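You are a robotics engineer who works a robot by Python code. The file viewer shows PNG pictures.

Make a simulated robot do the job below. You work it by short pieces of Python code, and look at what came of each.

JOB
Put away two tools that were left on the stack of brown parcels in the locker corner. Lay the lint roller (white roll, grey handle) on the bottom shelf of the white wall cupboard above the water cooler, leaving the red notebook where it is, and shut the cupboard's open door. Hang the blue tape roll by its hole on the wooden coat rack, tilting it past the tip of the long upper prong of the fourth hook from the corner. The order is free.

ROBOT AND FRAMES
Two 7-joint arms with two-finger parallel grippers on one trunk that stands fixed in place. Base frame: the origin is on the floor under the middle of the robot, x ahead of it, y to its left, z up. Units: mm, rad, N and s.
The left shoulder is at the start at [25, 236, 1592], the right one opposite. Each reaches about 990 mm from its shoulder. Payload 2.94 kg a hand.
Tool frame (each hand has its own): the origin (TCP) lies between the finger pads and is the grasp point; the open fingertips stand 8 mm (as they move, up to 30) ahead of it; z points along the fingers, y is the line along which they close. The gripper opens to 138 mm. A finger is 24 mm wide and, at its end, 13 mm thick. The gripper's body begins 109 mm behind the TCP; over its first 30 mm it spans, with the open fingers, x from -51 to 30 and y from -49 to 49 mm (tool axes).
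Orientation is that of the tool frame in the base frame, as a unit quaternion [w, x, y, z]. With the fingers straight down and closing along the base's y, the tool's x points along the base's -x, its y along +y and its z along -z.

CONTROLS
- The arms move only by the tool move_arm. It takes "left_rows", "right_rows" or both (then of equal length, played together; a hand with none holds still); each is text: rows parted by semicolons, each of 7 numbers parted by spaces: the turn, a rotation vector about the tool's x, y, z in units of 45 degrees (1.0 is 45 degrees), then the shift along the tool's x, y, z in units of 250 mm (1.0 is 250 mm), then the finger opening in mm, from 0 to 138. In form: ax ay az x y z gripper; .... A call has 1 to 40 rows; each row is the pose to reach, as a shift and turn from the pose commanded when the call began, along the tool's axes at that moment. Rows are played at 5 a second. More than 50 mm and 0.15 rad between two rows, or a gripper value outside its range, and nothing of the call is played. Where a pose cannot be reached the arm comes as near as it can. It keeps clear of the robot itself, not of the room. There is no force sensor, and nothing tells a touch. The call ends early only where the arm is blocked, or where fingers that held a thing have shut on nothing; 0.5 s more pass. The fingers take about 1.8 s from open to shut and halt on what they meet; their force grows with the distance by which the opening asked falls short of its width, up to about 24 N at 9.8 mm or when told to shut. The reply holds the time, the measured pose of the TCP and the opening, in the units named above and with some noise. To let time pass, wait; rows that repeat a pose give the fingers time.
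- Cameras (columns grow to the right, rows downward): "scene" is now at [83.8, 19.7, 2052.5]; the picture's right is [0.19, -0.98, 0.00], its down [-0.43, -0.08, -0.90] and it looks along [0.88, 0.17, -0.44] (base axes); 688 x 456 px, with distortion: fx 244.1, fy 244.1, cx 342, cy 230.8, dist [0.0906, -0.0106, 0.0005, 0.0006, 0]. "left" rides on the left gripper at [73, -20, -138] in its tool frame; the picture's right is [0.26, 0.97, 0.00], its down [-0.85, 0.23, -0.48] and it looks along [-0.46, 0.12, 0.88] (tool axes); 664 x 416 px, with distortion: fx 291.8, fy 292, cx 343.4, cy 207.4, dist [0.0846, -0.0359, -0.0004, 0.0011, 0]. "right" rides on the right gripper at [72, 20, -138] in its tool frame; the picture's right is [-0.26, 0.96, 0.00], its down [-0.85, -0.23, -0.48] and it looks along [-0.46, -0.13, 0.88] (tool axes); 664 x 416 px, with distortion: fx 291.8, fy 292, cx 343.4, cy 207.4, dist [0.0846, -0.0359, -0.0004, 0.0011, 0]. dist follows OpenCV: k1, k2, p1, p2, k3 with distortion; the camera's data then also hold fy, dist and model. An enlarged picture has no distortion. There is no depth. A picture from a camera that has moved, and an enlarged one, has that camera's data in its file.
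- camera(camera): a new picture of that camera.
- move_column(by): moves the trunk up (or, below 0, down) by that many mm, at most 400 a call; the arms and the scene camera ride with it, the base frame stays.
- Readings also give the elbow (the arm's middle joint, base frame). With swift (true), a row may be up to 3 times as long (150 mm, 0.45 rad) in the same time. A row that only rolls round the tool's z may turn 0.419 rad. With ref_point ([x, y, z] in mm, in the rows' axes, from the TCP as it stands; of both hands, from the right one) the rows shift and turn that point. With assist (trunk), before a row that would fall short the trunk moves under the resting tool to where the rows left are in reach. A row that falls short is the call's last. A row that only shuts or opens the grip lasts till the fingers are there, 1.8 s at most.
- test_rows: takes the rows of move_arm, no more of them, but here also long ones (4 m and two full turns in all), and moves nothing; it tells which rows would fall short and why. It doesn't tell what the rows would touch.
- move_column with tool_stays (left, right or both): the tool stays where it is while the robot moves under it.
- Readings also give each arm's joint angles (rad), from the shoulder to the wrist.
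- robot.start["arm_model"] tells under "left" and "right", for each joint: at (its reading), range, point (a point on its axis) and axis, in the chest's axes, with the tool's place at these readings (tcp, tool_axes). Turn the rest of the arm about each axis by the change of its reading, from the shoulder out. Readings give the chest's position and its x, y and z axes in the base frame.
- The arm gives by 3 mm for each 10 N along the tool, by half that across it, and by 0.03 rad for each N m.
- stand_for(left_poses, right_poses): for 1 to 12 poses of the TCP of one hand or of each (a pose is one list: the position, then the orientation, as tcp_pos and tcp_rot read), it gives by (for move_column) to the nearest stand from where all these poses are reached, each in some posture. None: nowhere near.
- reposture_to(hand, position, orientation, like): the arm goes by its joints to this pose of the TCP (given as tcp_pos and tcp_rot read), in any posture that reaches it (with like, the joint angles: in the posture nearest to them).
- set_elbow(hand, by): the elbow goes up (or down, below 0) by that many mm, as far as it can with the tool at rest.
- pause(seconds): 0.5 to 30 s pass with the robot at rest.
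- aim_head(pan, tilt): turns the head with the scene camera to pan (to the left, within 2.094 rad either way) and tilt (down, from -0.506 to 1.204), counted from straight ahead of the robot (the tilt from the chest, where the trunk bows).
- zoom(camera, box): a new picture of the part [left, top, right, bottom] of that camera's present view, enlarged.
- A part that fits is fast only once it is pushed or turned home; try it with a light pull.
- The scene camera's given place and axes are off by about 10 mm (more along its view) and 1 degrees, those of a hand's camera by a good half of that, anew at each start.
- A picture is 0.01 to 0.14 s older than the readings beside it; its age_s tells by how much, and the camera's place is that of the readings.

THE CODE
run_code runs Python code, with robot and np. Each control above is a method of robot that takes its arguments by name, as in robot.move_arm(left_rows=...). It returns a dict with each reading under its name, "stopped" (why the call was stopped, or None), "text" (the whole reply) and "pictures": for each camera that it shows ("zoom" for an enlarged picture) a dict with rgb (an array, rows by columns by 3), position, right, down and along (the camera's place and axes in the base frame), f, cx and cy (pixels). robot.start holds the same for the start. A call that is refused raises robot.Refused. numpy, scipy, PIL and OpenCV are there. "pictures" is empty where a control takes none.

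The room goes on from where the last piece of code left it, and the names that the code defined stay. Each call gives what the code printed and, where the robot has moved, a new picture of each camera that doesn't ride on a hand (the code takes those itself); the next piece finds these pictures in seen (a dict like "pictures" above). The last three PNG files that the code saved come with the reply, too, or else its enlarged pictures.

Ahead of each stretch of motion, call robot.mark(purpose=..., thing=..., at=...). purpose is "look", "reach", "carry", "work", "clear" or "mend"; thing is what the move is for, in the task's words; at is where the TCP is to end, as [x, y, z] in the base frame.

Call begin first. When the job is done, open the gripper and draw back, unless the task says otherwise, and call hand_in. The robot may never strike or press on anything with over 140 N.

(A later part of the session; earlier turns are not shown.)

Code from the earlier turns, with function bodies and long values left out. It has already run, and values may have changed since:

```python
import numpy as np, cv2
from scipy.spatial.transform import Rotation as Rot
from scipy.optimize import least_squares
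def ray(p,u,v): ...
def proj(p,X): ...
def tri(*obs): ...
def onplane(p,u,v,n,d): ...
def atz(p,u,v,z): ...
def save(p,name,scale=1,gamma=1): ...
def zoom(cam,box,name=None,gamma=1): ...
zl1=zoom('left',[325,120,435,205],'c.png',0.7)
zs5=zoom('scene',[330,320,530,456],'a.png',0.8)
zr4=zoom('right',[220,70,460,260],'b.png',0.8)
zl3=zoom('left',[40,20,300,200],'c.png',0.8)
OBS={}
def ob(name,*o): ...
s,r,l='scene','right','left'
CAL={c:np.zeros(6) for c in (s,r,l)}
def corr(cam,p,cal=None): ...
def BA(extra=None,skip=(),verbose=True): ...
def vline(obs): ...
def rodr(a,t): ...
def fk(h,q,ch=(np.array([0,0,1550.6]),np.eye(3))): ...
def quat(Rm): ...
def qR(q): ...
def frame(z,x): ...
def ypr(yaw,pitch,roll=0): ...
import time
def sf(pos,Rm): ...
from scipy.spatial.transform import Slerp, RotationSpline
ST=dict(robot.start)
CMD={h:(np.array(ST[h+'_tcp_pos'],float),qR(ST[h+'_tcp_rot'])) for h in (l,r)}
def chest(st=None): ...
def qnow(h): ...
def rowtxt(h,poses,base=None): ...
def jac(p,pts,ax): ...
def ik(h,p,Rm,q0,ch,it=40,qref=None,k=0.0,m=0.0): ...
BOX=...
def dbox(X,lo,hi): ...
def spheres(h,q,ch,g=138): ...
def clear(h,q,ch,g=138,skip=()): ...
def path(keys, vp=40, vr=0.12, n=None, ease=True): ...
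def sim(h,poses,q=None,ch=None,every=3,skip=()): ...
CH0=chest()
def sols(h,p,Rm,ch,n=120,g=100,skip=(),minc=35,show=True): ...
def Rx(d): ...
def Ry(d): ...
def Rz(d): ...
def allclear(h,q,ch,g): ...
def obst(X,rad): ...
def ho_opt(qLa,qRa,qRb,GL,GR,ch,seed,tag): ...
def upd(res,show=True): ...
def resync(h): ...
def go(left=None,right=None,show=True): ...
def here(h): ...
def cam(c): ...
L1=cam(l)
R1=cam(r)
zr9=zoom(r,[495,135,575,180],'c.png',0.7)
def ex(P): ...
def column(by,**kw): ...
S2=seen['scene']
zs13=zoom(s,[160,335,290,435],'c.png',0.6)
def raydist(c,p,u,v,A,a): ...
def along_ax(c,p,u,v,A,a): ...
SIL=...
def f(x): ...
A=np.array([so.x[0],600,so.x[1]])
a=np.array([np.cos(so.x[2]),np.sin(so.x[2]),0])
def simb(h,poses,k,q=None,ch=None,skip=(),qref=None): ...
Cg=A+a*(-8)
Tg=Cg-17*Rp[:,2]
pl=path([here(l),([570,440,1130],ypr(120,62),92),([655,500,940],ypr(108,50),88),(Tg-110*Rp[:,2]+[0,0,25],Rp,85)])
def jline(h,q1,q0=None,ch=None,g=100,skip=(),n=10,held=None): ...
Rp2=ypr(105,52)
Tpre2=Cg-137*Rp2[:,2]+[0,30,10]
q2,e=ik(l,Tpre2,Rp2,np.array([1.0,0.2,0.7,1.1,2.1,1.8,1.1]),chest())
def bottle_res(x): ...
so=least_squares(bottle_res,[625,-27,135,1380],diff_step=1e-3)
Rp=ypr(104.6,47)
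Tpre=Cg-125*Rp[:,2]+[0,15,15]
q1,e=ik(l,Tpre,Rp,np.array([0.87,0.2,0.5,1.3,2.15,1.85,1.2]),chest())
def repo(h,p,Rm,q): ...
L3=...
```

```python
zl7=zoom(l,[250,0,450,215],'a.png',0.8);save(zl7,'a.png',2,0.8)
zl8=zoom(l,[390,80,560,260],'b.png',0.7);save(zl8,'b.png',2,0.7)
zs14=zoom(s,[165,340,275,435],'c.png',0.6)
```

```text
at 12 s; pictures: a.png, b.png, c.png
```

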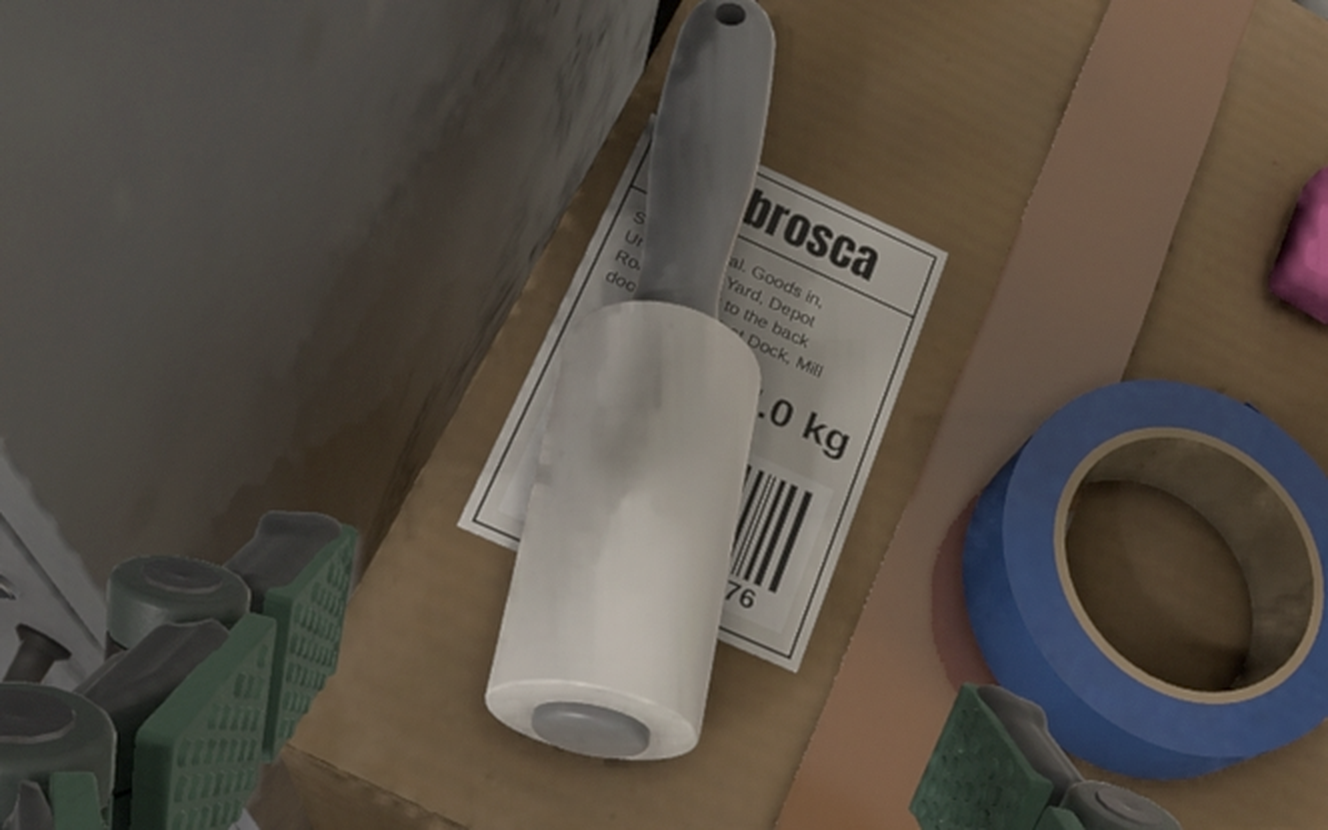

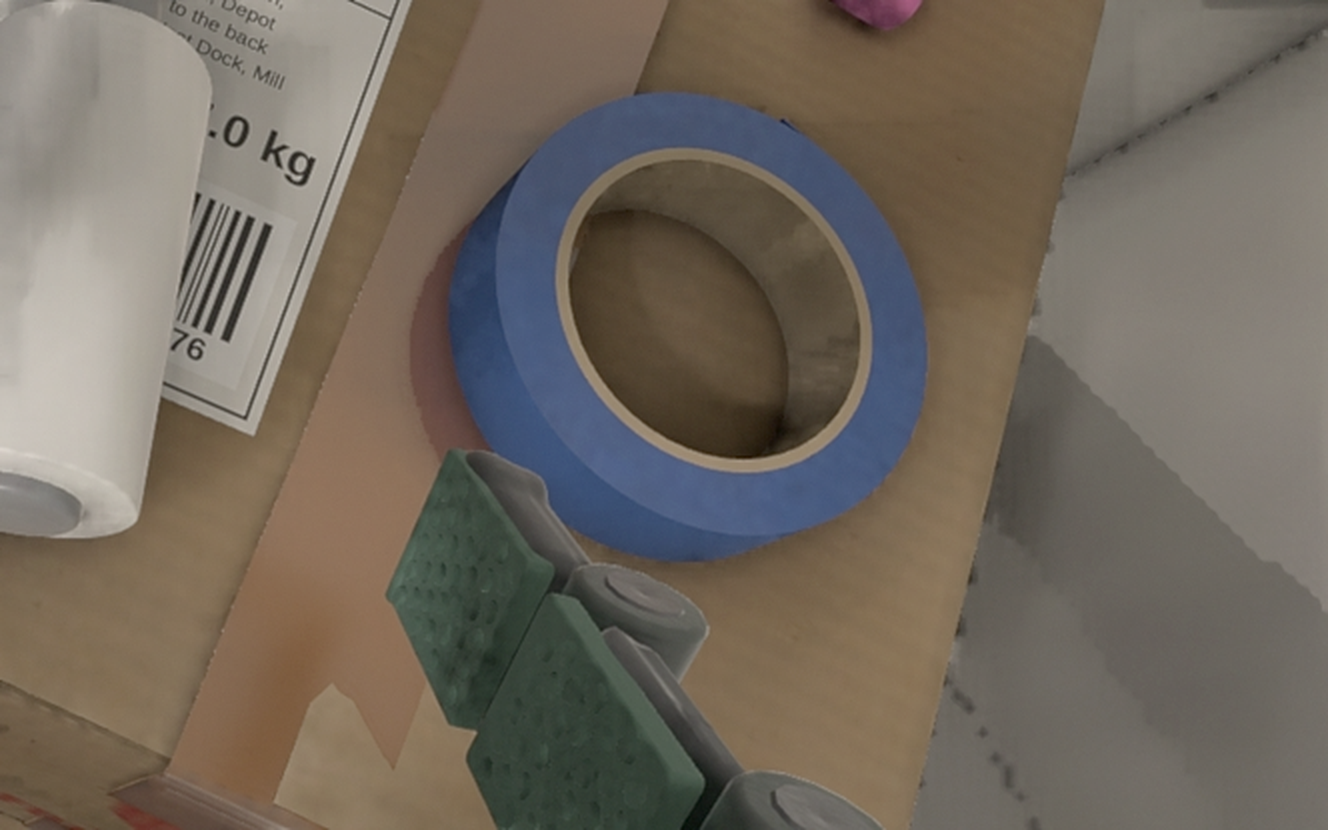

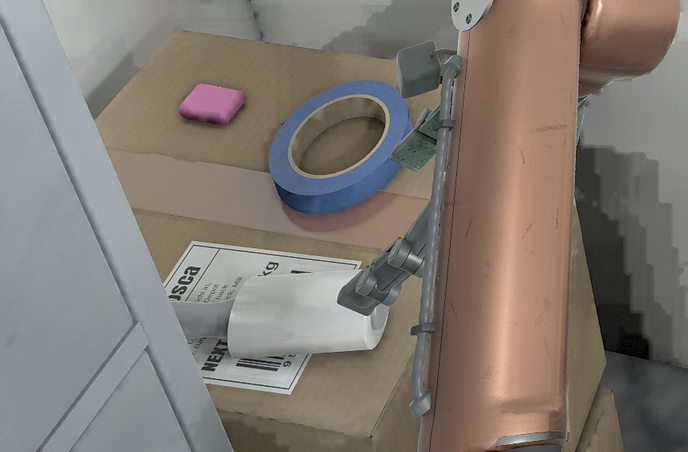

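```python
import inspect
ob('label',(l,zl7,797/2,672/2));ob('label2',(l,zl7,457/2,524/2));ob('label3',(l,zl7,948/2,254/2));ob('label4',(l,zl7,652/2,115/2));ob('hole',(l,zl7,730/2,14/2));ob('notch',(l,zl8,334/2,682/2));ob('boxFL',(l,L3,1169/2-.25,71/2-.25),(s,zs14,176,30));ob('rollend',(l,zl7,590/2,733/2))
def toolpose(h): return np.array(ST[h+'_tcp_pos'],float),qR(ST[h+'_tcp_rot'])
FING=[(l,zl7,toolpose(l),96.4,[(357/2,529/2),(337/2,665/2),(963/2,685/2),(911/2,806/2)])]
def fingpts(f,cal=None):
    c,p,(tp,tR),w,uv=f;q=corr(c,p,cal);out=[]
    for (u,v),y in zip(uv,(-w/2,-w/2,w/2,w/2)):
        o,d=ray(q,u,v);o=tR.T@(o-tp);d=tR.T@d;out.append(o+d*(y-o[1])/d[1])
    return np.array(out)
print(fingpts(FING[0]).round(1))
def BA(extra=None,skip=(),show=None):
    names=[n for n in OBS if n not in skip and len(OBS[n])>1]
    X0=[tri(*[(corr(c,p),u,v) for c,p,u,v in OBS[n]])[0] for n in names]
    pre=[]
    for i,n in enumerate(names):
        for c,p,u,v in OBS[n]:
            M=np.stack([p['right'],p['down'],p['along']],1);U,_,Vt=np.linalg.svd(M);M=U@Vt
            o,rr=ray(p,u,v);pre.append((i,(s,r,l).index(c),M,o,M.T@rr,np.hypot(1.2/p['f'],0.001 if c==s else 0.002)))
    I,K,MM,OO,DD,SG=[np.array(z) for z in zip(*pre)]
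    def res(x):
        cal=x[:18].reshape(3,6);X=x[18:].reshape(-1,3)
        Rs=Rot.from_rotvec(cal[:,:3]).as_matrix()
        v=np.einsum('nji,nj->ni',Rs[K],np.einsum('nji,nj->ni',MM,X[I]-OO)-cal[K,3:]);nv=np.linalg.norm(v,axis=1)
        out=list(((v/nv[:,None]-DD)/np.hypot(SG,0.7/nv)[:,None]).ravel())
        for k,(a,b) in enumerate([(0.014,np.array([8,8,18])),(0.008,np.array([4,4,8])),(0.008,np.array([4,4,8]))]):
            out.extend(cal[k,:3]/a);out.extend(cal[k,3:]/b)
        for f in FING:
            F=fingpts(f,dict(zip((s,r,l),cal)));out.extend([(F[0,0]+F[1,0])/2,(F[2,0]+F[3,0])/2,*((F[:,2]-F[:,2].mean())/2.5)])
        if extra: out.extend(extra(dict(zip(names,X))))
        return np.array(out)
    x0=np.concatenate([np.concatenate([CAL[c] for c in (s,r,l)]),np.ravel(X0)])
    so=least_squares(res,x0,x_scale='jac')
    for k,c in enumerate((s,r,l)): CAL[c]=so.x[6*k:6*k+6]
    P=dict(zip(names,so.x[18:].reshape(-1,3)));rr=so.fun[:3*len(pre)].reshape(-1,3)
    sd=np.sqrt(np.diag(np.linalg.pinv(so.jac.T@so.jac)))
    for k,c in enumerate((s,r,l)): print(c,np.degrees(CAL[c][:3]).round(2),CAL[c][3:].round(1),'sd',np.degrees(sd[6*k:6*k+3]).round(2),sd[6*k+3:6*k+6].round(1))
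    for i,n in enumerate(names):
        if show is None or n in show: print(n,P[n].round(1),'sd',sd[18+3*i:21+3*i].round(1),np.linalg.norm(rr[I==i],axis=1).round(1))
    return P
SK=('coolFR','coolFL','w1','w2','w3','towel','N','S')
P=BA(ex,SK,('label','label2','label3','label4','hole','notch','rollend','boxFL','tapec','tip4','pl3','shelfLFT','shelfLB','nbFL','odoorB'))
print(fingpts(FING[0]).round(1))
SIL+=[(l,zl7,487/2,690/2),(l,zl7,519/2,550/2),(l,zl7,700/2,730/2),(l,zl7,719/2,630/2),(l,zl7,758/2,400/2),(l,zl7,558/2,365/2)]
def f(x):
    a=np.array([np.cos(x[2]),np.sin(x[2]),x[4]]);return [(raydist(*o,np.array([x[0],600,x[1]]),a)-x[3])*(3 if o[1] is zl7 else 1) for o in SIL]+[x[4]*30]
so=least_squares(f,[625,690,1.83,26,0]);print(so.x.round(3),np.degrees(so.x[2]),so.fun.round(1))
A=np.array([so.x[0],600,so.x[1]]);a=np.array([np.cos(so.x[2]),np.sin(so.x[2]),0])
for n,o in dict(end=(r,zr9,91,234),end2=(l,zl7,295,360),hend=(r,zr9,590,185),h1=(r,zr9,490,162),h2=(r,zr9,490,227),h3=(l,zl7,652/2,140/2),h4=(l,zl7,760/2,160/2),h5=(l,zl7,672/2,35/2),h6=(l,zl7,775/2,50/2),h7=(l,zl7,637/2,285/2),h8=(l,zl7,720/2,295/2)).items(): print(n,round(along_ax(*o,A,a),1),round(raydist(*o,A,a),1))
def circ(c,p,uv,z,sc=1):
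    X=np.array([atz(corr(c,p),u/sc,v/sc,z) for u,v in uv])[:,:2];so=least_squares(lambda x:np.linalg.norm(X-x[:2],axis=1)-x[2],[*X.mean(0),50]);return so.x.round(1),np.abs(so.fun).max().round(1)
zb=P['label'][2]
print('bottom',circ(l,zl8,[(449,310),(470,225),(485,440),(690,562),(590,538),(760,548)],zb,2),circ(l,zl8,[(590,215),(630,210),(720,245),(788,370),(775,440)],zb,2))
for hh in (22,24,26): print(hh,circ(l,zl8,[(497,265),(670,92),(927,355),(755,536),(570,440),(850,185)],zb+hh,2),circ(l,zl8,[(569,280),(690,160),(860,335),(740,459),(620,400),(812,220)],zb+hh,2))
```

```text
[[  9.3 -48.2  38.9]
 [-14.4 -48.2  39.3]
 [ 13.3  48.2  25.8]
 [ -8.9  48.2  25.6]]
scene [ 1.03 -0.98  0.2 ] [ -2.7   5.8 -21.5] sd [0.09 0.16 0.11] [2.4 2.6 2.6]
right [-0.21 -0.32  0.27] [ 2.7 -2.6  0.2] sd [0.1  0.1  0.17] [2.3 2.5 3.2]
left [-0.57  0.17  0.42] [-2.9  6.  -5.8] sd [0.07 0.1  0.2 ] [0.5 1.5 2.7]
label [682.2 609.4 659.6] sd [1.1 2.2 3. ] [0.3 0.1 0.3 0.4 0.3 0.4 0.1]
label2 [582.6 601.7 659.6] sd [1.  2.1 3. ] [0.3 0.3 0.3 0.1 0.3 0. ]
notch [721.7 563.8 659.4] sd [1.4 2.2 3.5] [0.6 0.6 0.8 0.3 0.1 0.5 0.9]
rollend [639.3 558.8 684. ] sd [1.1 2.3 4.2] [0.4 0.7 0.3 0.4 0.4 0.2]
tapec [763.4 681.6 685.2] sd [4.  4.4 7.5] [0.1 0.3 0.1 0.1 0.1]
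shelfLFT [ 717.6  193.  1565.8] sd [3.  2.2 3.1] [0.1 0.5 0.3]
shelfLB [ 978.5  192.4 1565.7] sd [4.2 2.5 3.1] [0.2 0.7 0.5]
odoorB [ 464.1  173.7 1551.9] sd [2.2 2.2 2.9] [0.4 0.2 0.4]
label3 [670.1 758.9 659.5] sd [1.3 2.9 3.1] [0.4 0.4 0.3 0.5 0.5]
label4 [571.  750.9 658.8] sd [1.8 6.8 7.2] [0.4 0.2]
hole [583.8 758.4 695.3] sd [1.4 5.2 5.1] [0.5 0.2 0.2]
boxFL [852.3 931.1 659.5] sd [2.6 4.1 3.7] [0.8 0.3 0.4 0.6 0.4]
nbFL [ 763.9  106.9 1567.3] sd [3.5 2.1 3.3] [0.2 0.2 0.4]
tip4 [ 915.7  461.9 1798.2] sd [4.7 3.3 3. ] [0.2 0.3]
pl3 [ 981.7  593.3 1715.5] sd [5.9 4.4 3.2] [0.1 0.1]
[[ 11.8 -48.2  25. ]
 [-10.8 -48.2  25.6]
 [ 11.6  48.2  24.5]
 [-11.   48.2  24.2]]
[628.085 685.758   1.839  25.831   0.023] 105.3635856603396 [-0.  -0.4  0.5 -0.  -0.  -0.3 -0.1  0.   0.9 -0.3  0.1 -0.6  0.1 -0.7 -0.5  0.7  0.   0.6  0.7]
end -42.0 0.1
end2 -40.2 0.7
hend 182.5 1.8
h1 138.2 13.4
h2 137.1 16.0
h3 126.0 14.4
h4 127.3 15.7
h5 162.3 14.9
h6 165.4 14.4
h7 80.2 10.5
h8 82.6 11.6
bottom (array([765.2, 682.8,  56.1]), np.float64(0.2)) (array([764.1, 680.7,  38.5]), np.float64(0.2))
22 (array([766. , 684.1,  55.5]), np.float64(1.3)) (array([766. , 684.3,  37.9]), np.float64(0.2))
24 (array([765.1, 682.5,  55.1]), np.float64(1.2)) (array([765.1, 682.8,  37.6]), np.float64(0.1))
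26 (array([764.1, 681. ,  54.7]), np.float64(1.3)) (array([764.2, 681.2,  37.3]), np.float64(0.2))
at 12 s; pictures: none, as the robot has not moved
```

```python
A=np.array([628.1,600,685.5]);a=Rz(105.2)[:,0];Rp=ypr(105.2,47);Cg=A+a*8;Tg=Cg-15*Rp[:,2]
pl=path([here(l),(Tg-45*Rp[:,2]+[0,3,4],Rp,78),(Tg,Rp,74)],vp=30)
pl+=[(Tg,Rp,30)]
sim(l,pl,skip=('parcels',))
robot.mark(purpose='reach',thing='lint roller',at=Tg.round().tolist())
go(pl)
L4=cam(l);save(L4,'a.png',2,0.7)
```

```text
0 [648. 530. 788.] [0.86 0.18 0.54 1.27 2.2  1.82 1.2 ] err 0.000 elb [351. 287. 901.] [(91, 'locker', 'finger'), (119, 'cooler', 'elbow')]
3 [637. 569. 736.] [0.81 0.22 0.6  1.17 2.24 1.69 1.25] err 0.000 elb [340. 306. 894.] [(84, 'locker', 'finger'), (145, 'cooler', 'elbow')]
6 [629. 598. 696.] [0.79 0.26 0.63 1.06 2.26 1.59 1.3 ] err 0.000 elb [334. 321. 892.] [(77, 'locker', 'finger'), (164, 'cooler', 'elbow')]
7 [629. 598. 696.] [0.79 0.26 0.63 1.06 2.26 1.59 1.3 ] err 0.000 elb [334. 321. 892.] [(78, 'locker', 'fore'), (164, 'cooler', 'elbow')]
time: 15.0
left_tcp_pos: [629.1, 596.8, 696.4]
left_tcp_rot: [-0.291, 0.565, 0.74, 0.223]
left_width: 51.0
left_joint angles: [0.792, 0.251, 0.634, 1.07, 2.255, 1.588, 1.3]
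left_elbow: [330.1, 318.2, 891.6]
right_tcp_pos: [341.5, -169.2, 1229.9]
right_tcp_rot: [0.039, -0.214, 0.976, 0.01]
right_width: 69.8
right_joint angles: [2.037, 1.361, -0.771, 2.288, 2.492, -1.829, 1.211]
right_elbow: [270.8, -508.8, 1354.1]
left joints allow a turn about the tool's z of: [4.538, -1.745]
trunk travel left (down, up): [-322.0, 412.0]
chest position: [39.2, -0.3, 1149.8]
chest axes: [[0.9944, 0.0, -0.1054], [0.0, 1.0, -0.0001], [0.1054, 0.0001, 0.9944]]
head pan, tilt: [0.187, 0.45]
left err [ 0.4 -1.  -0.1] [ 0.01 -0.07  0.05] chest [39.2, -0.3, 1149.8]
at 15 s; pictures: scene, a.png
```

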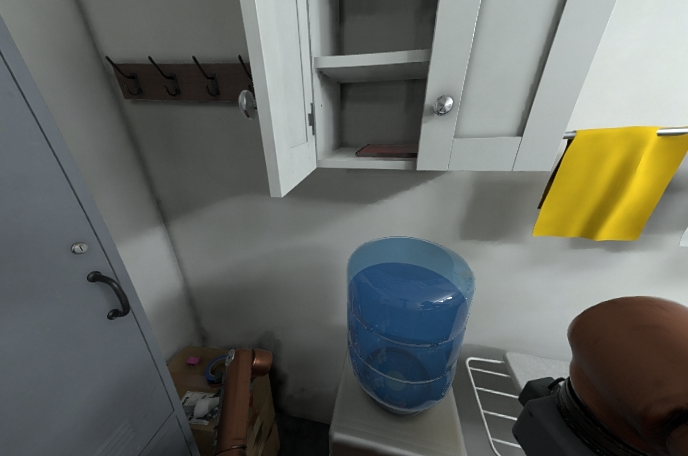

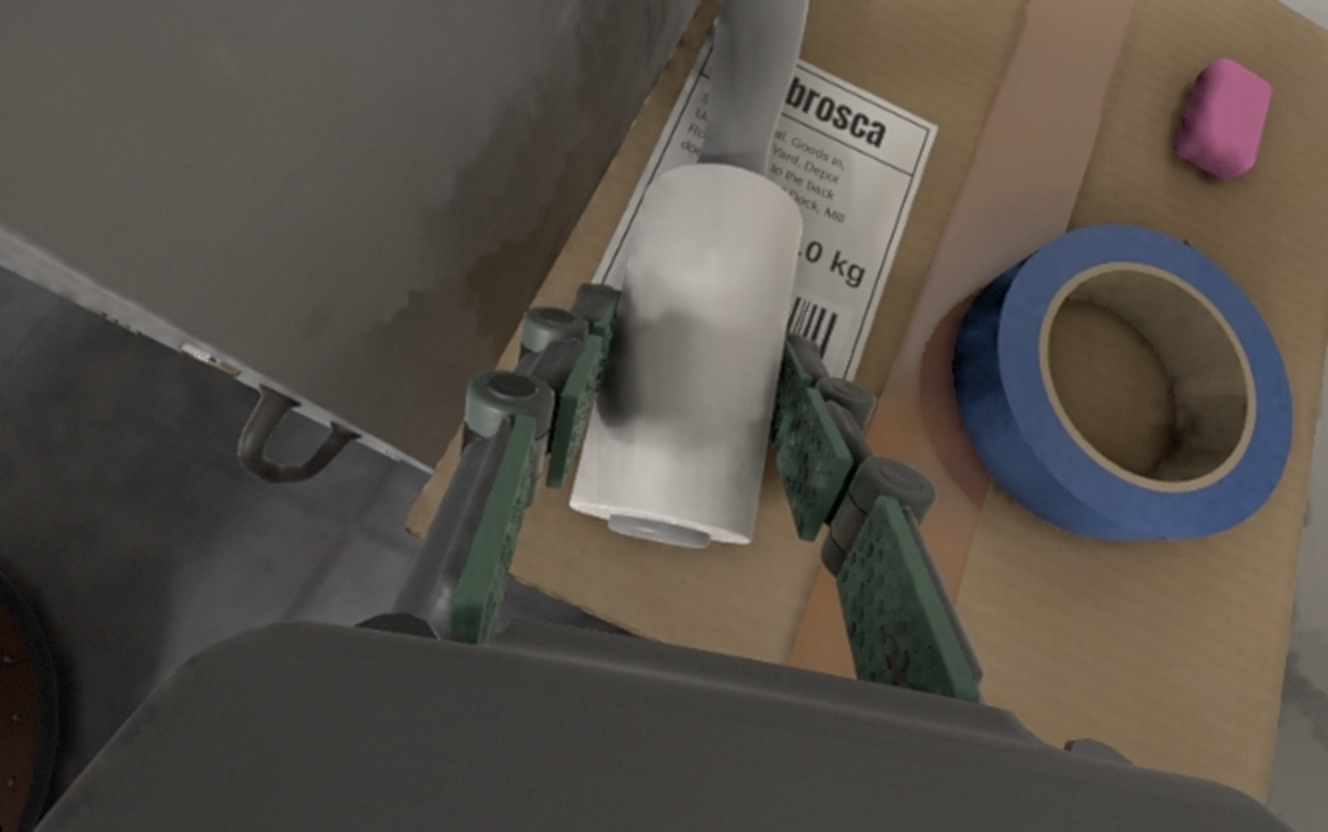

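```python
pR=42
Rcup=Rz(4)@Rx(14)@ypr(0,pR,180);print(Rcup.round(2))
aC=sols(r,[755,145,1602],Rcup,CH0,skip=('cupb','door','knob'),g=30,n=60,minc=20)
qRb,_=ik(r,np.array([755,145,1602]),Rcup,np.array([1.7,0.4,-1.0,1.4,0.8,-1.3,1.5]),CH0);print(qRb.round(2))
t0=time.time();HO=[]
for sd in range(6):
    for phi in (90,180,270):
        if time.time()-t0<100: HO.append(ho_opt(qnow(l),qnow(r),0.5*(qRb+qnow(r)),ypr(0,47,0),Rx(phi)@ypr(180,pR,180),chest(),sd,(phi)))
HO.sort(key=lambda a:a[0])
for c,tag,x,p1,F,zl,zr in HO[:12]: print(round(c,1),tag,x[:7].round(1),x[7:].round(1),p1.round(0),'a',F[:,0].round(1),'zL',zl.round(1),'zR',zr.round(1))
```

```text
[[-0.68 -0.07  0.73]
 [ 0.13  0.97  0.21]
 [-0.72  0.24 -0.65]]
right [755, 145, 1602]
   [ 2.42  0.3  -2.22  1.31  1.9  -0.54  1.51] [ 295. -133. 1837.] [(204, 'bottle', 'finger'), (230, 'wall', 'finger')]
   [ 2.16  0.43 -1.79  1.33  1.46 -0.86  1.57] [ 352. -197. 1784.] [(204, 'bottle', 'finger'), (230, 'wall', 'finger')]
   [ 1.73  0.33 -1.06  1.28  0.93 -1.35  1.35] [ 409. -204. 1640.] [(204, 'bottle', 'finger'), (230, 'wall', 'finger')]
   [ 1.5  -0.24 -0.1   1.08 -0.   -1.61  0.74] [ 363.  -55. 1520.] [(113, 'bottle', 'upper'), (230, 'wall', 'finger')]
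   [ 2.35  0.32 -2.31  0.95 -0.75  0.63 -2.24] [ 317. -148. 1818.] [(204, 'bottle', 'finger'), (230, 'wall', 'finger')]
   [ 2.19  0.39 -1.9   0.9  -1.25  0.83 -2.1 ] [ 350. -181. 1784.] [(204, 'bottle', 'finger'), (230, 'wall', 'finger')]
   [ 1.86  0.37 -1.13  0.91 -1.96  1.19 -2.11] [ 396. -203. 1693.] [(204, 'bottle', 'finger'), (230, 'wall', 'finger')]
   [ 1.58  0.12 -0.33  0.99 -2.7   1.52 -2.38] [ 408. -158. 1580.] [(154, 'bottle', 'upper'), (230, 'wall', 'finger')]
[ 1.73  0.33 -1.06  1.28  0.93 -1.35  1.35]
2.4 90 [ 0.9  0.4 -0.   1.4  0.6  1.8  1.8] [ 2.4  0.3 -0.9  1.4  1.7 -1.4  1.8] [ 512.  405. 1292.] a [-0.8 -0.4  0.4] zL [-0.7  0.3  0.7] zR [ 0.2  0.5 -0.8]
2.6 90 [ 0.9  0.4 -0.1  1.5  0.4  1.6  1.8] [ 2.2  0.5 -0.8  1.8  1.8 -1.2  1.8] [ 497.  364. 1307.] a [-0.7 -0.6  0.4] zL [-0.6  0.1  0.8] zR [ 0.1  0.7 -0.7]
2.6 90 [ 0.8  0.5 -0.1  1.6  0.5  1.6  1.7] [ 2.1  0.5 -0.8  1.7  1.8 -1.2  1.8] [ 471.  369. 1314.] a [-0.7 -0.6  0.4] zL [-0.6  0.1  0.8] zR [ 0.   0.7 -0.7]
2.6 90 [ 0.8  0.5 -0.2  1.5  0.5  1.7  1.7] [ 2.1  0.6 -0.9  1.8  1.9 -1.1  1.7] [ 496.  353. 1284.] a [-0.7 -0.6  0.4] zL [-0.6  0.1  0.8] zR [ 0.   0.7 -0.7]
2.8 180 [ 0.8  0.4 -0.3  1.3  0.4  1.8  1.9] [ 2.3  0.3 -1.1  1.6  1.7 -1.8  0.9] [ 569.  313. 1208.] a [-0.7 -0.6  0.4] zL [-0.5  0.   0.9] zR [ 0.5  0.1 -0.9]
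2.8 180 [ 0.8  0.5 -0.3  1.3  0.4  1.7  1.8] [ 2.3  0.5 -1.1  1.8  1.7 -1.6  0.9] [ 561.  284. 1218.] a [-0.7 -0.6  0.4] zL [-0.4 -0.1  0.9] zR [ 0.5  0.2 -0.9]
5.4 270 [ 1.  -0.1  2.2  1.1  2.   1.8  2.6] [ 0.7  0.5 -1.8  1.5  1.1  0.4  0.9] [415. 228. 498.] a [-0.7 -0.7  0.1] zL [-0.4 -0.7 -0.6] zR [ 0.1  1.  -0.3]
7.6 180 [0.5 0.1 2.  0.3 2.6 1.8 2.6] [ 0.4  0.4 -2.   1.1  0.8  1.2  2. ] [351. 116. 457.] a [-0.7 -0.7  0.4] zL [-0.2 -1.  -0.2] zR [0.2 1.  0.1]
8.2 90 [0.5 0.2 0.1 1.2 0.4 1.8 2.5] [ 1.4 -0.2 -0.7  1.8  0.9 -1.6  2.2] [ 541.  414. 1023.] a [-0.7 -0.3  0.6] zL [-0.2  0.2  1. ] zR [ 0.1  0.7 -0.7]
10.8 180 [ 0.8  0.3 -0.8  2.3  2.6 -0.1  2.5] [ 1.7  1.9 -1.1  1.8 -0.4  1.5  0. ] [ 315. -223. 1184.] a [ 0.6 -0.3  0.7] zL [-0.1 -0.8  0.6] zR [ 0.   0.7 -0.7]
20.0 90 [ 2.  -0.2 -0.4  1.7  2.6  1.8 -1.5] [ 1.5  0.5 -0.1  0.7  0.3  1.8 -1.1] [ 478. -238. 1548.] a [ 0.7 -0.7 -0.1] zL [ 0.9 -0.1  0.4] zR [-0.8  0.2  0.6]
26.6 270 [ 0.9 -0.1 -0.8  2.3  2.6  0.3  2.8] [ 1.7  1.6 -1.1  1.5 -2.6 -1.8  2.8] [ 280. -251. 1354.] a [ 0.8 -0.3  0.6] zL [ 0.1 -0.6  0.8] zR [-0.6  0.8 -0. ]
at 15 s; pictures: none, as the robot has not moved
```

```python
GL=ypr(0,47);GRr=Rx(90)@ypr(180,pR,180);ch=chest()
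def res(x):
    qL,qR_=x[:7],x[7:];p1,R1_,_,_=fk(l,qL,ch);p2,R2,pts2,_=fk(r,qR_,ch);F=R1_@GL.T
    c1,X1,r1=allclear(l,qL,ch,60);c2,X2,r2=allclear(r,qR_,ch,60)
    return np.r_[(p1+15*R1_[:,2]+F[:,0]*140-p2-18*R2[:,2])/3,Rot.from_matrix(R2.T@F@GRr).as_rotvec()*50,(qL-[0.7,0.3,0.2,1.4,0.9,1.2,1.6])*[1,2,2,1,1,2,0.5],(qR_-[2.0,0.7,-0.8,1.7,1.9,-1.4,1.4])*[1,.5,1.5,.5,.5,1.5,.5],np.maximum(90-c1,0)/15,np.maximum(100-c2,0)/15,max(pts2[5][2]-1400,0)/30]
so=least_squares(res,HO[1][2]);qLh,qRh=so.x[:7],so.x[7:];print(qLh.round(2),qRh.round(2))
pLh,RLh,ptl,_=fk(l,qLh,ch);Fh=RLh@GL.T;RRh=Fh@GRr;pRh=pLh+15*RLh[:,2]+Fh[:,0]*140-18*RRh[:,2]
print(pLh.round(),pRh.round(),'a',Fh[:,0].round(2),'zL',RLh[:,2].round(2),'zR',RRh[:,2].round(2),allclear(l,qLh,ch,50)[0].round(),allclear(r,qRh,ch,50)[0].round())
HELD=np.array([[*(np.array([0,0,15])+GL.T[:,0]*t),26 if t<55 else 15] for t in (-30,0,30,70,110,160)])
def heldclear(poses,H,skip=()):
    nm=list(BOX)+['bottle'];out=[]
    for p,Rm,g in poses:
        o=obst(p+H[:,:3]@Rm.T,H[:,3]);o=[(round(v),n) for v,n in zip(o,nm) if n not in skip];out.append(min(o))
    return out
K1=(Tg+[12,-10,90],ypr(103,40),30)
qk1,_=ik(l,K1[0],K1[1],qnow(l),ch);qm=(qk1+qLh)/2+[0,0,0,0,0,-0.15,0];pm,Rmm,_,_=fk(l,qm,ch);print(pm.round())
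pl=path([here(l),K1,(pm,Rmm,30),(pLh,RLh,30)],vr=0.135,vp=45);n=len(pl);print(n)
sim(l,pl,skip=('parcels',));print(heldclear(pl,HELD,('parcels',))[::2])
for k in (0.04,0.1): simb(l,pl,k,skip=('parcels',))
pRpre=pRh-55*RRh[:,2]+35*Fh[:,0]
pr=path([here(r),(pRpre,RRh,60)],n=n);sim(r,pr)
for k in (0.04,0.1): simb(r,pr,k)
qq=qnow(r);dd=[]
for (p,Rm,g),(p2,R2,g2) in zip(pl,pr):
    qq,_=ik(r,p2,R2,qq,ch);X,rad,nm=spheres(r,qq,ch,g2);Hh=p+HELD[:,:3]@Rm.T;dd.append(round((np.linalg.norm(X[:,None]-Hh[None],axis=2)-rad[:,None]-HELD[None,:,3]).min()))
print(dd)
print(robot.test_rows(left_rows=rowtxt(l,pl),right_rows=rowtxt(r,pr))['text'])
```

```text
[ 0.66  0.33 -0.07  1.49  0.28  1.79  1.8 ] [ 2.04  0.69 -0.98  2.09  1.75 -0.91  1.91]
[ 478.  342. 1189.] [ 373.  240. 1265.] a [-0.68 -0.63  0.37] zL [-0.6   0.04  0.8 ] zR [ 0.03  0.76 -0.64] [138. 162. 297. 265.  89. 398. 346. 442. 309. 510. 107. 115. 318.] [270. 228. 723. 659. 307. 283. 134. 219. 519. 402.  82. 132.  90.]
[ 589.  606. 1060.]
23
0 [631. 596. 711.] [0.8  0.25 0.62 1.09 2.24 1.61 1.28] err 0.000 elb [335. 319. 891.] [(84, 'locker', 'fore'), (160, 'cooler', 'elbow')]
3 [640. 589. 825.] [0.81 0.25 0.46 1.31 2.11 1.75 1.14] err 0.000 elb [340. 313. 894.] [(109, 'locker', 'finger'), (147, 'cooler', 'elbow')]
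6 [627. 595. 927.] [0.77 0.29 0.26 1.41 1.87 1.78 1.17] err 0.000 elb [331. 324. 889.] [(97, 'locker', 'finger'), (148, 'cooler', 'elbow')]
9 [610. 603. 999.] [0.74 0.36 0.11 1.4  1.63 1.78 1.29] err 0.000 elb [322. 348. 889.] [(80, 'locker', 'finger'), (160, 'cooler', 'fore')]
12 [ 588.  606. 1065.] [ 0.71  0.47 -0.01  1.37  1.42  1.78  1.46] err 0.000 elb [312. 382. 895.] [(59, 'locker', 'finger'), (179, 'cooler', 'fore')]
15 [ 556.  558. 1121.] [ 0.67  0.54 -0.14  1.39  1.17  1.85  1.56] err 0.000 elb [300. 406. 897.] [(29, 'locker', 'finger'), (168, 'cooler', 'fore')]
18 [ 519.  459. 1163.] [ 0.66  0.58 -0.28  1.46  0.85  1.92  1.55] err 0.000 elb [293. 418. 899.] [(57, 'locker', 'upper'), (124, 'handle', 'finger')]
21 [ 482.  355. 1187.] [ 0.67  0.62 -0.4   1.52  0.55  1.92  1.5 ] err 0.000 elb [296. 426. 907.] [(49, 'locker', 'upper'), (99, 'cooler', 'fore')]
22 [ 478.  342. 1189.] [ 0.68  0.63 -0.42  1.53  0.51  1.92  1.5 ] err 0.000 elb [297. 427. 909.] [(48, 'locker', 'upper'), (94, 'cooler', 'fore')]
[(75, 'locker'), (90, 'locker'), (89, 'locker'), (74, 'locker'), (55, 'locker'), (32, 'locker'), (5, 'locker'), (-15, 'locker'), (-11, 'handle'), (47, 'locker'), (115, 'handle'), (136, 'handle')]
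k 0.04 [ 0.65  0.38 -0.13  1.49  0.33  1.81  1.75] err 0.000 elb [296. 354. 869.] (19, 'locker', 'finger', 16)
k 0.1 [0.67 0.26 0.01 1.47 0.22 1.77 1.88] err 0.000 elb [300. 314. 859.] (19, 'locker', 'finger', 16)
0 [ 341. -165. 1233.] [ 2.04  1.35 -0.77  2.28  2.49 -1.82  1.22] err 0.000 elb [ 274. -506. 1358.] [(137, 'bottle', 'body'), (293, 'cooler', 'finger')]
3 [ 342. -121. 1243.] [ 2.06  1.29 -0.77  2.24  2.48 -1.73  1.29] err 0.000 elb [ 290. -489. 1364.] [(123, 'bottle', 'body'), (298, 'cooler', 'finger')]
6 [ 343.  -72. 1255.] [ 2.07  1.22 -0.78  2.21  2.45 -1.61  1.37] err 0.000 elb [ 307. -471. 1369.] [(107, 'bottle', 'body'), (278, 'door', 'body')]
9 [ 344.  -22. 1266.] [ 2.08  1.15 -0.79  2.19  2.4  -1.49  1.45] err 0.000 elb [ 322. -452. 1372.] [(96, 'bottle', 'body'), (247, 'door', 'body')]
12 [ 345.   27. 1278.] [ 2.08  1.09 -0.8   2.17  2.34 -1.35  1.53] err 0.000 elb [ 336. -433. 1375.] [(88, 'bottle', 'body'), (218, 'door', 'body')]
15 [ 345.   77. 1290.] [ 2.09  1.03 -0.83  2.17  2.25 -1.21  1.61] err 0.000 elb [ 349. -412. 1377.] [(86, 'bottle', 'body'), (191, 'door', 'body')]
18 [ 346.  127. 1301.] [ 2.1   0.96 -0.86  2.16  2.14 -1.07  1.72] err 0.000 elb [ 360. -389. 1379.] [(89, 'bottle', 'body'), (167, 'door', 'body')]
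21 [ 347.  171. 1312.] [ 2.12  0.9  -0.91  2.16  2.01 -0.94  1.82] err 0.000 elb [ 369. -367. 1382.] [(97, 'bottle', 'body'), (148, 'door', 'body')]
22 [ 347.  176. 1313.] [ 2.12  0.89 -0.92  2.16  1.99 -0.92  1.84] err 0.000 elb [ 370. -364. 1382.] [(98, 'bottle', 'body'), (146, 'door', 'body')]
k 0.04 [ 1.77  0.5  -0.45  2.15  1.68 -1.45  1.98] err 0.000 elb [ 450. -270. 1246.] (69, 'bottle', 'elbow', 22)
k 0.1 [ 1.63  0.   -0.12  2.15  1.42 -2.01  1.97] err 0.000 elb [ 437. -118. 1148.] (3, 'bottle', 'upper', 22)
[899, 876, 842, 811, 784, 761, 740, 720, 701, 682, 658, 632, 594, 547, 492, 431, 365, 297, 229, 162, 103, 74, 65]
every row is in reach
at 15 s; pictures: scene
```

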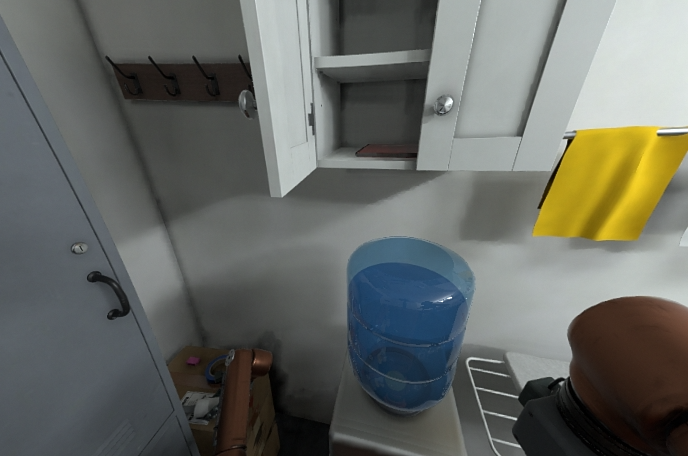

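```python
for phi in (90,180):
  GRr=Rx(phi)@ypr(180,pR,180)
  def res(x):
    qL,qR_=x[:7],x[7:];p1,R1_,_,_=fk(l,qL,ch);p2,R2,pts2,_=fk(r,qR_,ch);F=R1_@GL.T
    c1,X1,r1=allclear(l,qL,ch,60);c2,X2,r2=allclear(r,qR_,ch,60)
    return np.r_[(p1+15*R1_[:,2]+F[:,0]*140-p2-18*R2[:,2])/3,Rot.from_matrix(R2.T@F@GRr).as_rotvec()*50,(qL-[0.7,0.25,0.25,1.4,0.9,1.1,1.9])*[1,3,3,1,1.5,3,0.4],(qR_-[2.0,0.5,-0.9,1.5,1.9,-1.4,1.4])*[1,1,1.5,.7,.5,1.5,.3],np.maximum(90-c1,0)/15,np.maximum(90-c2,0)/15,max(pts2[5][2]-1420,0)/30,max(qL[6]-2.45,0)*10]
  so=least_squares(res,np.r_[qLh,qRh]);x=so.x;print(phi,so.cost,x[:7].round(2),x[7:].round(2))
  p1,R1_,_,_=fk(l,x[:7],ch);p2,R2,_,_=fk(r,x[7:],ch)
  print(p1.round(),p2.round(),'a',(R1_@GL.T)[:,0].round(2),'zL',R1_[:,2].round(2),'zR',R2[:,2].round(2),allclear(l,x[:7],ch,50)[0].round(),allclear(r,x[7:],ch,50)[0].round())
  if phi==90: x90=x
  else: x180=x
```

```text
90 2.2194864404842516 [0.48 0.24 0.05 1.73 0.19 1.49 2.  ] [ 2.    0.69 -0.92  2.11  1.76 -0.85  2.1 ]
[ 447.  348. 1202.] [ 351.  246. 1288.] a [-0.64 -0.63  0.44] zL [-0.43 -0.01  0.9 ] zR [-0.04  0.82 -0.57] [128. 143. 290. 279. 105. 408. 341. 436. 384. 526. 134.  90. 329.] [267. 230. 742. 681. 316. 286. 139. 222. 514. 395.  84. 136.  86.]
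180 2.0255537485036608 [0.01 0.22 0.01 1.81 0.05 1.35 2.29] [ 2.37  0.44 -1.26  1.71  2.23 -1.28  0.98]
[ 423.  341. 1062.] [ 362.  242. 1180.] a [-0.44 -0.66  0.61] zL [ 0.07 -0.18  0.98] zR [-0.01  0.24 -0.97] [ 89. 239. 215. 186. 150. 550. 490. 589. 517. 559. 227.  91. 360.] [268. 230. 660. 600. 244. 285.  90. 184. 565. 453.  89.  89.  96.]
at 15 s; pictures: none, as the robot has not moved
```

```python
pR=35
GRr=ypr(180,pR,0)
def res(x):
    qL,qR_=x[:7],x[7:];p1,R1_,_,_=fk(l,qL,ch);p2,R2,pts2,_=fk(r,qR_,ch);F=R1_@GL.T
    c1,X1,r1=allclear(l,qL,ch,60);c2,X2,r2=allclear(r,qR_,ch,60)
    return np.r_[(p1+15*R1_[:,2]+F[:,0]*140-p2-18*R2[:,2])/3,Rot.from_matrix(R2.T@F@GRr).as_rotvec()*50,(qL-[0.5,0.25,0.35,1.5,1.3,1.0,1.6])*[1,3,3,1,1,2,0.4],(qR_-[2.0,0.5,-0.9,1.6,1.9,-1.3,1.0])*[1,1,1.5,.7,.5,1.5,.3],np.maximum(90-c1,0)/15,np.maximum(90-c2,0)/15,max(pts2[5][2]-1430,0)/30,max(qL[6]-2.45,0)*10]
so=least_squares(res,np.r_[0.4,0.25,0.35,1.5,1.1,0.9,1.6,2.0,0.5,-0.9,1.6,1.9,-1.3,1.0]);x=so.x;print(so.cost,x[:7].round(2),x[7:].round(2))
p1,R1_,pt1,_=fk(l,x[:7],ch);p2,R2,pt2,_=fk(r,x[7:],ch)
print(p1.round(),p2.round(),'a',(R1_@GL.T)[:,0].round(2),'zL',R1_[:,2].round(2),'zR',R2[:,2].round(2),allclear(l,x[:7],ch,50)[0].round(),allclear(r,x[7:],ch,50)[0].round(),pt1[[3,5]].round(),pt2[[3,5]].round())
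qLh,qRh=x[:7],x[7:]
pLh,RLh,ptl,_=fk(l,qLh,ch);Fh=RLh@GL.T;RRh=Fh@GRr;pRh=pLh+15*RLh[:,2]+Fh[:,0]*140-18*RRh[:,2]
K1=(Tg+[10,-12,85],ypr(101,38),30)
Rmm=Slerp([0,1],Rot.from_matrix([K1[1],RLh]))(0.5).as_matrix()
pl=path([here(l),K1,((K1[0]+pLh)/2+[55,-15,20],Rmm,30),(pLh,RLh,30)],vr=0.135,vp=45);n=len(pl);print(n)
sim(l,pl,skip=('parcels',));print(heldclear(pl,HELD,('parcels',))[::2])
for k in (0.04,0.1): simb(l,pl,k,skip=('parcels',))
pRpre=pRh-50*RRh[:,2]+25*Fh[:,0]
pr=path([here(r),(pRpre,RRh,60)],n=n);sim(r,pr)
for k in (0.04,0.1): simb(r,pr,k)
```

```text
1.209802821728019 [0.6  0.22 0.16 1.7  0.41 1.05 2.18] [ 2.39  0.43 -1.36  1.82  0.83 -1.05  1.49]
[ 567.  416. 1256.] [ 474.  354. 1377.] a [-0.57 -0.38  0.73] zL [-0.08  0.2   0.98] zR [ 0.71  0.67 -0.22] [103.  94. 302. 283. 119. 342. 324. 417. 351. 537. 145.  90. 315.] [156. 105. 787. 715. 367. 273. 102. 197. 489. 455.  89.  87.  89.] [[ 277.  309.  842.]
 [ 587.  365. 1005.]] [[ 355. -171. 1426.]
 [ 293.  181. 1435.]]
21
0 [630. 596. 711.] [0.79 0.25 0.61 1.1  2.24 1.61 1.28] err 0.000 elb [334. 319. 890.] [(84, 'locker', 'fore'), (160, 'cooler', 'elbow')]
3 [643. 575. 823.] [0.76 0.22 0.42 1.38 2.1  1.71 1.14] err 0.000 elb [326. 304. 879.] [(111, 'locker', 'finger'), (142, 'cooler', 'elbow')]
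6 [652. 540. 917.] [0.7  0.21 0.18 1.55 1.89 1.68 1.2 ] err 0.000 elb [308. 298. 862.] [(99, 'cooler', 'wrist'), (121, 'bottle', 'wrist')]
9 [657. 504. 994.] [ 0.67  0.24 -0.01  1.58  1.65  1.64  1.35] err 0.000 elb [300. 307. 858.] [(65, 'cooler', 'wrist'), (84, 'bottle', 'fore')]
12 [ 654.  471. 1082.] [ 0.66  0.34 -0.17  1.61  1.45  1.58  1.45] err 0.000 elb [299. 338. 865.] [(58, 'cooler', 'fore'), (65, 'bottle', 'fore')]
15 [ 626.  444. 1163.] [ 0.63  0.49 -0.28  1.69  1.27  1.51  1.54] err 0.000 elb [285. 391. 877.] [(72, 'cooler', 'fore'), (84, 'locker', 'upper')]
18 [ 583.  423. 1235.] [ 0.59  0.7  -0.34  1.77  1.1   1.45  1.66] err 0.000 elb [265. 458. 907.] [(17, 'locker', 'upper'), (120, 'cooler', 'fore')]
20 [ 567.  416. 1256.] [ 0.58  0.78 -0.35  1.79  1.05  1.43  1.72] err 0.000 elb [258. 481. 923.] [(-6, 'locker', 'upper'), (103, 'handle', 'finger')]
[(76, 'locker'), (94, 'locker'), (112, 'locker'), (118, 'locker'), (116, 'locker'), (109, 'locker'), (96, 'locker'), (90, 'locker'), (91, 'handle'), (103, 'handle'), (98, 'handle')]
k 0.04 [ 0.55  0.54 -0.13  1.76  0.82  1.23  1.87] err 0.000 elb [259. 416. 872.] (56, 'cooler', 'wrist', 11)
k 0.1 [0.56 0.36 0.03 1.73 0.61 1.11 2.03] err 0.000 elb [267. 356. 849.] (54, 'cooler', 'fore', 12)
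0 [ 343. -162. 1234.] [ 2.05  1.34 -0.77  2.28  2.48 -1.82  1.22] err 0.000 elb [ 276. -504. 1360.] [(138, 'bottle', 'body'), (294, 'cooler', 'finger')]
3 [ 354.  -95. 1259.] [ 2.12  1.21 -0.76  2.28  2.34 -1.73  1.28] err 0.000 elb [ 302. -464. 1381.] [(122, 'bottle', 'finger'), (285, 'door', 'wrist')]
6 [ 368.  -19. 1287.] [ 2.19  1.06 -0.78  2.27  2.13 -1.64  1.33] err 0.000 elb [ 325. -417. 1402.] [(87, 'bottle', 'finger'), (243, 'door', 'body')]
9 [ 381.   57. 1314.] [ 2.24  0.93 -0.83  2.26  1.87 -1.56  1.37] err 0.000 elb [ 341. -368. 1417.] [(77, 'bottle', 'finger'), (205, 'door', 'body')]
12 [ 394.  133. 1342.] [ 2.28  0.79 -0.91  2.22  1.58 -1.48  1.4 ] err 0.000 elb [ 353. -317. 1425.] [(94, 'bottle', 'finger'), (169, 'door', 'body')]
15 [ 407.  209. 1370.] [ 2.3   0.66 -1.01  2.15  1.27 -1.4   1.41] err 0.000 elb [ 362. -265. 1426.] [(132, 'bottle', 'finger'), (135, 'door', 'body')]
18 [ 420.  285. 1398.] [ 2.32  0.52 -1.11  2.02  0.97 -1.3   1.41] err 0.000 elb [ 368. -212. 1419.] [(104, 'bottle', 'elbow'), (115, 'door', 'body')]
20 [ 424.  310. 1407.] [ 2.32  0.47 -1.14  1.97  0.88 -1.26  1.41] err 0.000 elb [ 369. -194. 1416.] [(94, 'bottle', 'elbow'), (111, 'door', 'body')]
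k 0.04 [ 2.07  0.24 -0.84  1.93  0.7  -1.55  1.15] err 0.000 elb [ 415. -138. 1315.] (31, 'bottle', 'upper', 20)
k 0.1 [ 1.87 -0.08 -0.59  1.88  0.42 -1.77  0.82] err 0.000 elb [ 407.  -56. 1215.] (9, 'bottle', 'upper', 18)
at 15 s; pictures: none, as the robot has not moved
```

```python
def plan_ho(yaw,tilt,cR,side=0,ev=4):
    Fh=Rz(yaw)@Rx(side)@Ry(-90-tilt);RLh=Fh@GL;RRh=Fh@GRr;cR=np.array(cR,float)
    pRh=cR-18*RRh[:,2];pLh=cR-140*Fh[:,0]-15*RLh[:,2]
    print(pLh.round(),pRh.round(),Fh[:,0].round(2),RLh[:,2].round(2),RRh[:,2].round(2))
    K1=(Tg+[8,-14,85],ypr(101,38),30)
    Rmm=Slerp([0,1],Rot.from_matrix([K1[1],RLh]))(0.5).as_matrix()
    pl=path([here(l),K1,((K1[0]+pLh)/2+[40,25,5],Rmm,30),(pLh,RLh,30)],vr=0.135,vp=45);n=len(pl);print(n)
    sim(l,pl,skip=('parcels',),every=ev);print(heldclear(pl,HELD,('parcels',))[::2])
    for k in (0.03,0.06): simb(l,pl,k,skip=('parcels',))
    pRpre=pRh-55*RRh[:,2]+15*Fh[:,0]
    pr=path([here(r),((CMD[r][0]+pRpre)/2+[-15,0,0],Slerp([0,1],Rot.from_matrix([CMD[r][1],RRh]))(0.5).as_matrix(),65),(pRpre,RRh,60)],n=n);sim(r,pr,every=ev)
    for k in (0.03,0.06): simb(r,pr,k)
    return Fh,pLh,RLh,pRh,RRh,pl,pr
Fh,pLh,RLh,pRh,RRh,pl,pr=plan_ho(52,14,[475,345,1250])
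print(robot.test_rows(left_rows=rowtxt(l,pl),right_rows=rowtxt(r,pr))['text'])
```

```text
[ 491.  365. 1102.] [ 467.  334. 1262.] [-0.15 -0.19  0.97] [0.34 0.43 0.84] [ 0.46  0.59 -0.66]
18
0 [630. 596. 711.] [0.79 0.25 0.61 1.1  2.24 1.61 1.28] err 0.000 elb [334. 319. 890.] [(84, 'locker', 'fore'), (160, 'cooler', 'elbow')]
4 [632. 562. 844.] [0.68 0.2  0.32 1.51 2.04 1.7  1.12] err 0.000 elb [300. 300. 857.] [(99, 'locker', 'finger'), (135, 'cooler', 'elbow')]
8 [611. 515. 924.] [0.47 0.22 0.01 1.78 1.77 1.58 1.21] err 0.000 elb [231. 314. 817.] [(73, 'cooler', 'wrist'), (84, 'locker', 'finger')]
12 [ 566.  447. 1017.] [ 0.28  0.36 -0.25  2.02  1.49  1.45  1.27] err 0.000 elb [163. 365. 805.] [(42, 'cooler', 'fore'), (88, 'locker', 'finger')]
16 [ 498.  372. 1095.] [ 0.14  0.56 -0.43  2.21  1.19  1.34  1.3 ] err 0.000 elb [108. 435. 825.] [(40, 'locker', 'upper'), (79, 'cooler', 'wrist')]
17 [ 491.  365. 1102.] [ 0.13  0.58 -0.44  2.23  1.16  1.33  1.3 ] err 0.000 elb [104. 442. 828.] [(33, 'locker', 'upper'), (85, 'cooler', 'wrist')]
[(76, 'locker'), (92, 'locker'), (103, 'locker'), (99, 'locker'), (90, 'locker'), (79, 'locker'), (64, 'locker'), (92, 'handle'), (125, 'handle')]
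k 0.03 [ 0.08  0.4  -0.33  2.22  1.05  1.15  1.39] err 0.000 elb [ 83. 385. 799.] (41, 'cooler', 'fore', 12)
k 0.06 [ 0.05  0.27 -0.25  2.21  0.94  1.03  1.47] err 0.000 elb [ 72. 340. 784.] (41, 'cooler', 'fore', 12)
0 [ 342. -161. 1233.] [ 2.05  1.34 -0.77  2.28  2.48 -1.82  1.22] err 0.000 elb [ 277. -503. 1360.] [(137, 'bottle', 'body'), (293, 'cooler', 'finger')]
4 [ 355.  -52. 1252.] [ 2.13  1.11 -0.79  2.26  2.29 -1.67  1.3 ] err 0.000 elb [ 326. -434. 1385.] [(105, 'bottle', 'finger'), (254, 'door', 'wrist')]
8 [ 376.   67. 1272.] [ 2.18  0.87 -0.85  2.18  2.   -1.55  1.32] err 0.000 elb [ 361. -352. 1401.] [(83, 'bottle', 'finger'), (192, 'door', 'wrist')]
12 [ 403.  184. 1293.] [ 2.22  0.65 -0.95  2.04  1.7  -1.42  1.27] err 0.000 elb [ 380. -271. 1403.] [(109, 'bottle', 'body'), (136, 'door', 'body')]
16 [ 436.  289. 1311.] [ 2.24  0.47 -1.04  1.85  1.45 -1.27  1.18] err 0.000 elb [ 387. -201. 1392.] [(71, 'bottle', 'elbow'), (95, 'door', 'wrist')]
17 [ 439.  299. 1312.] [ 2.24  0.45 -1.04  1.83  1.42 -1.26  1.17] err 0.000 elb [ 387. -195. 1390.] [(69, 'bottle', 'elbow'), (93, 'door', 'wrist')]
k 0.03 [ 2.06  0.3  -0.82  1.81  1.26 -1.51  1.11] err 0.000 elb [ 419. -159. 1321.] (33, 'bottle', 'elbow', 17)
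k 0.06 [ 1.92  0.11 -0.63  1.79  1.08 -1.74  1.01] err 0.000 elb [ 425. -112. 1255.] (11, 'bottle', 'upper', 17)
every row is in reach
at 15 s; pictures: scene
```

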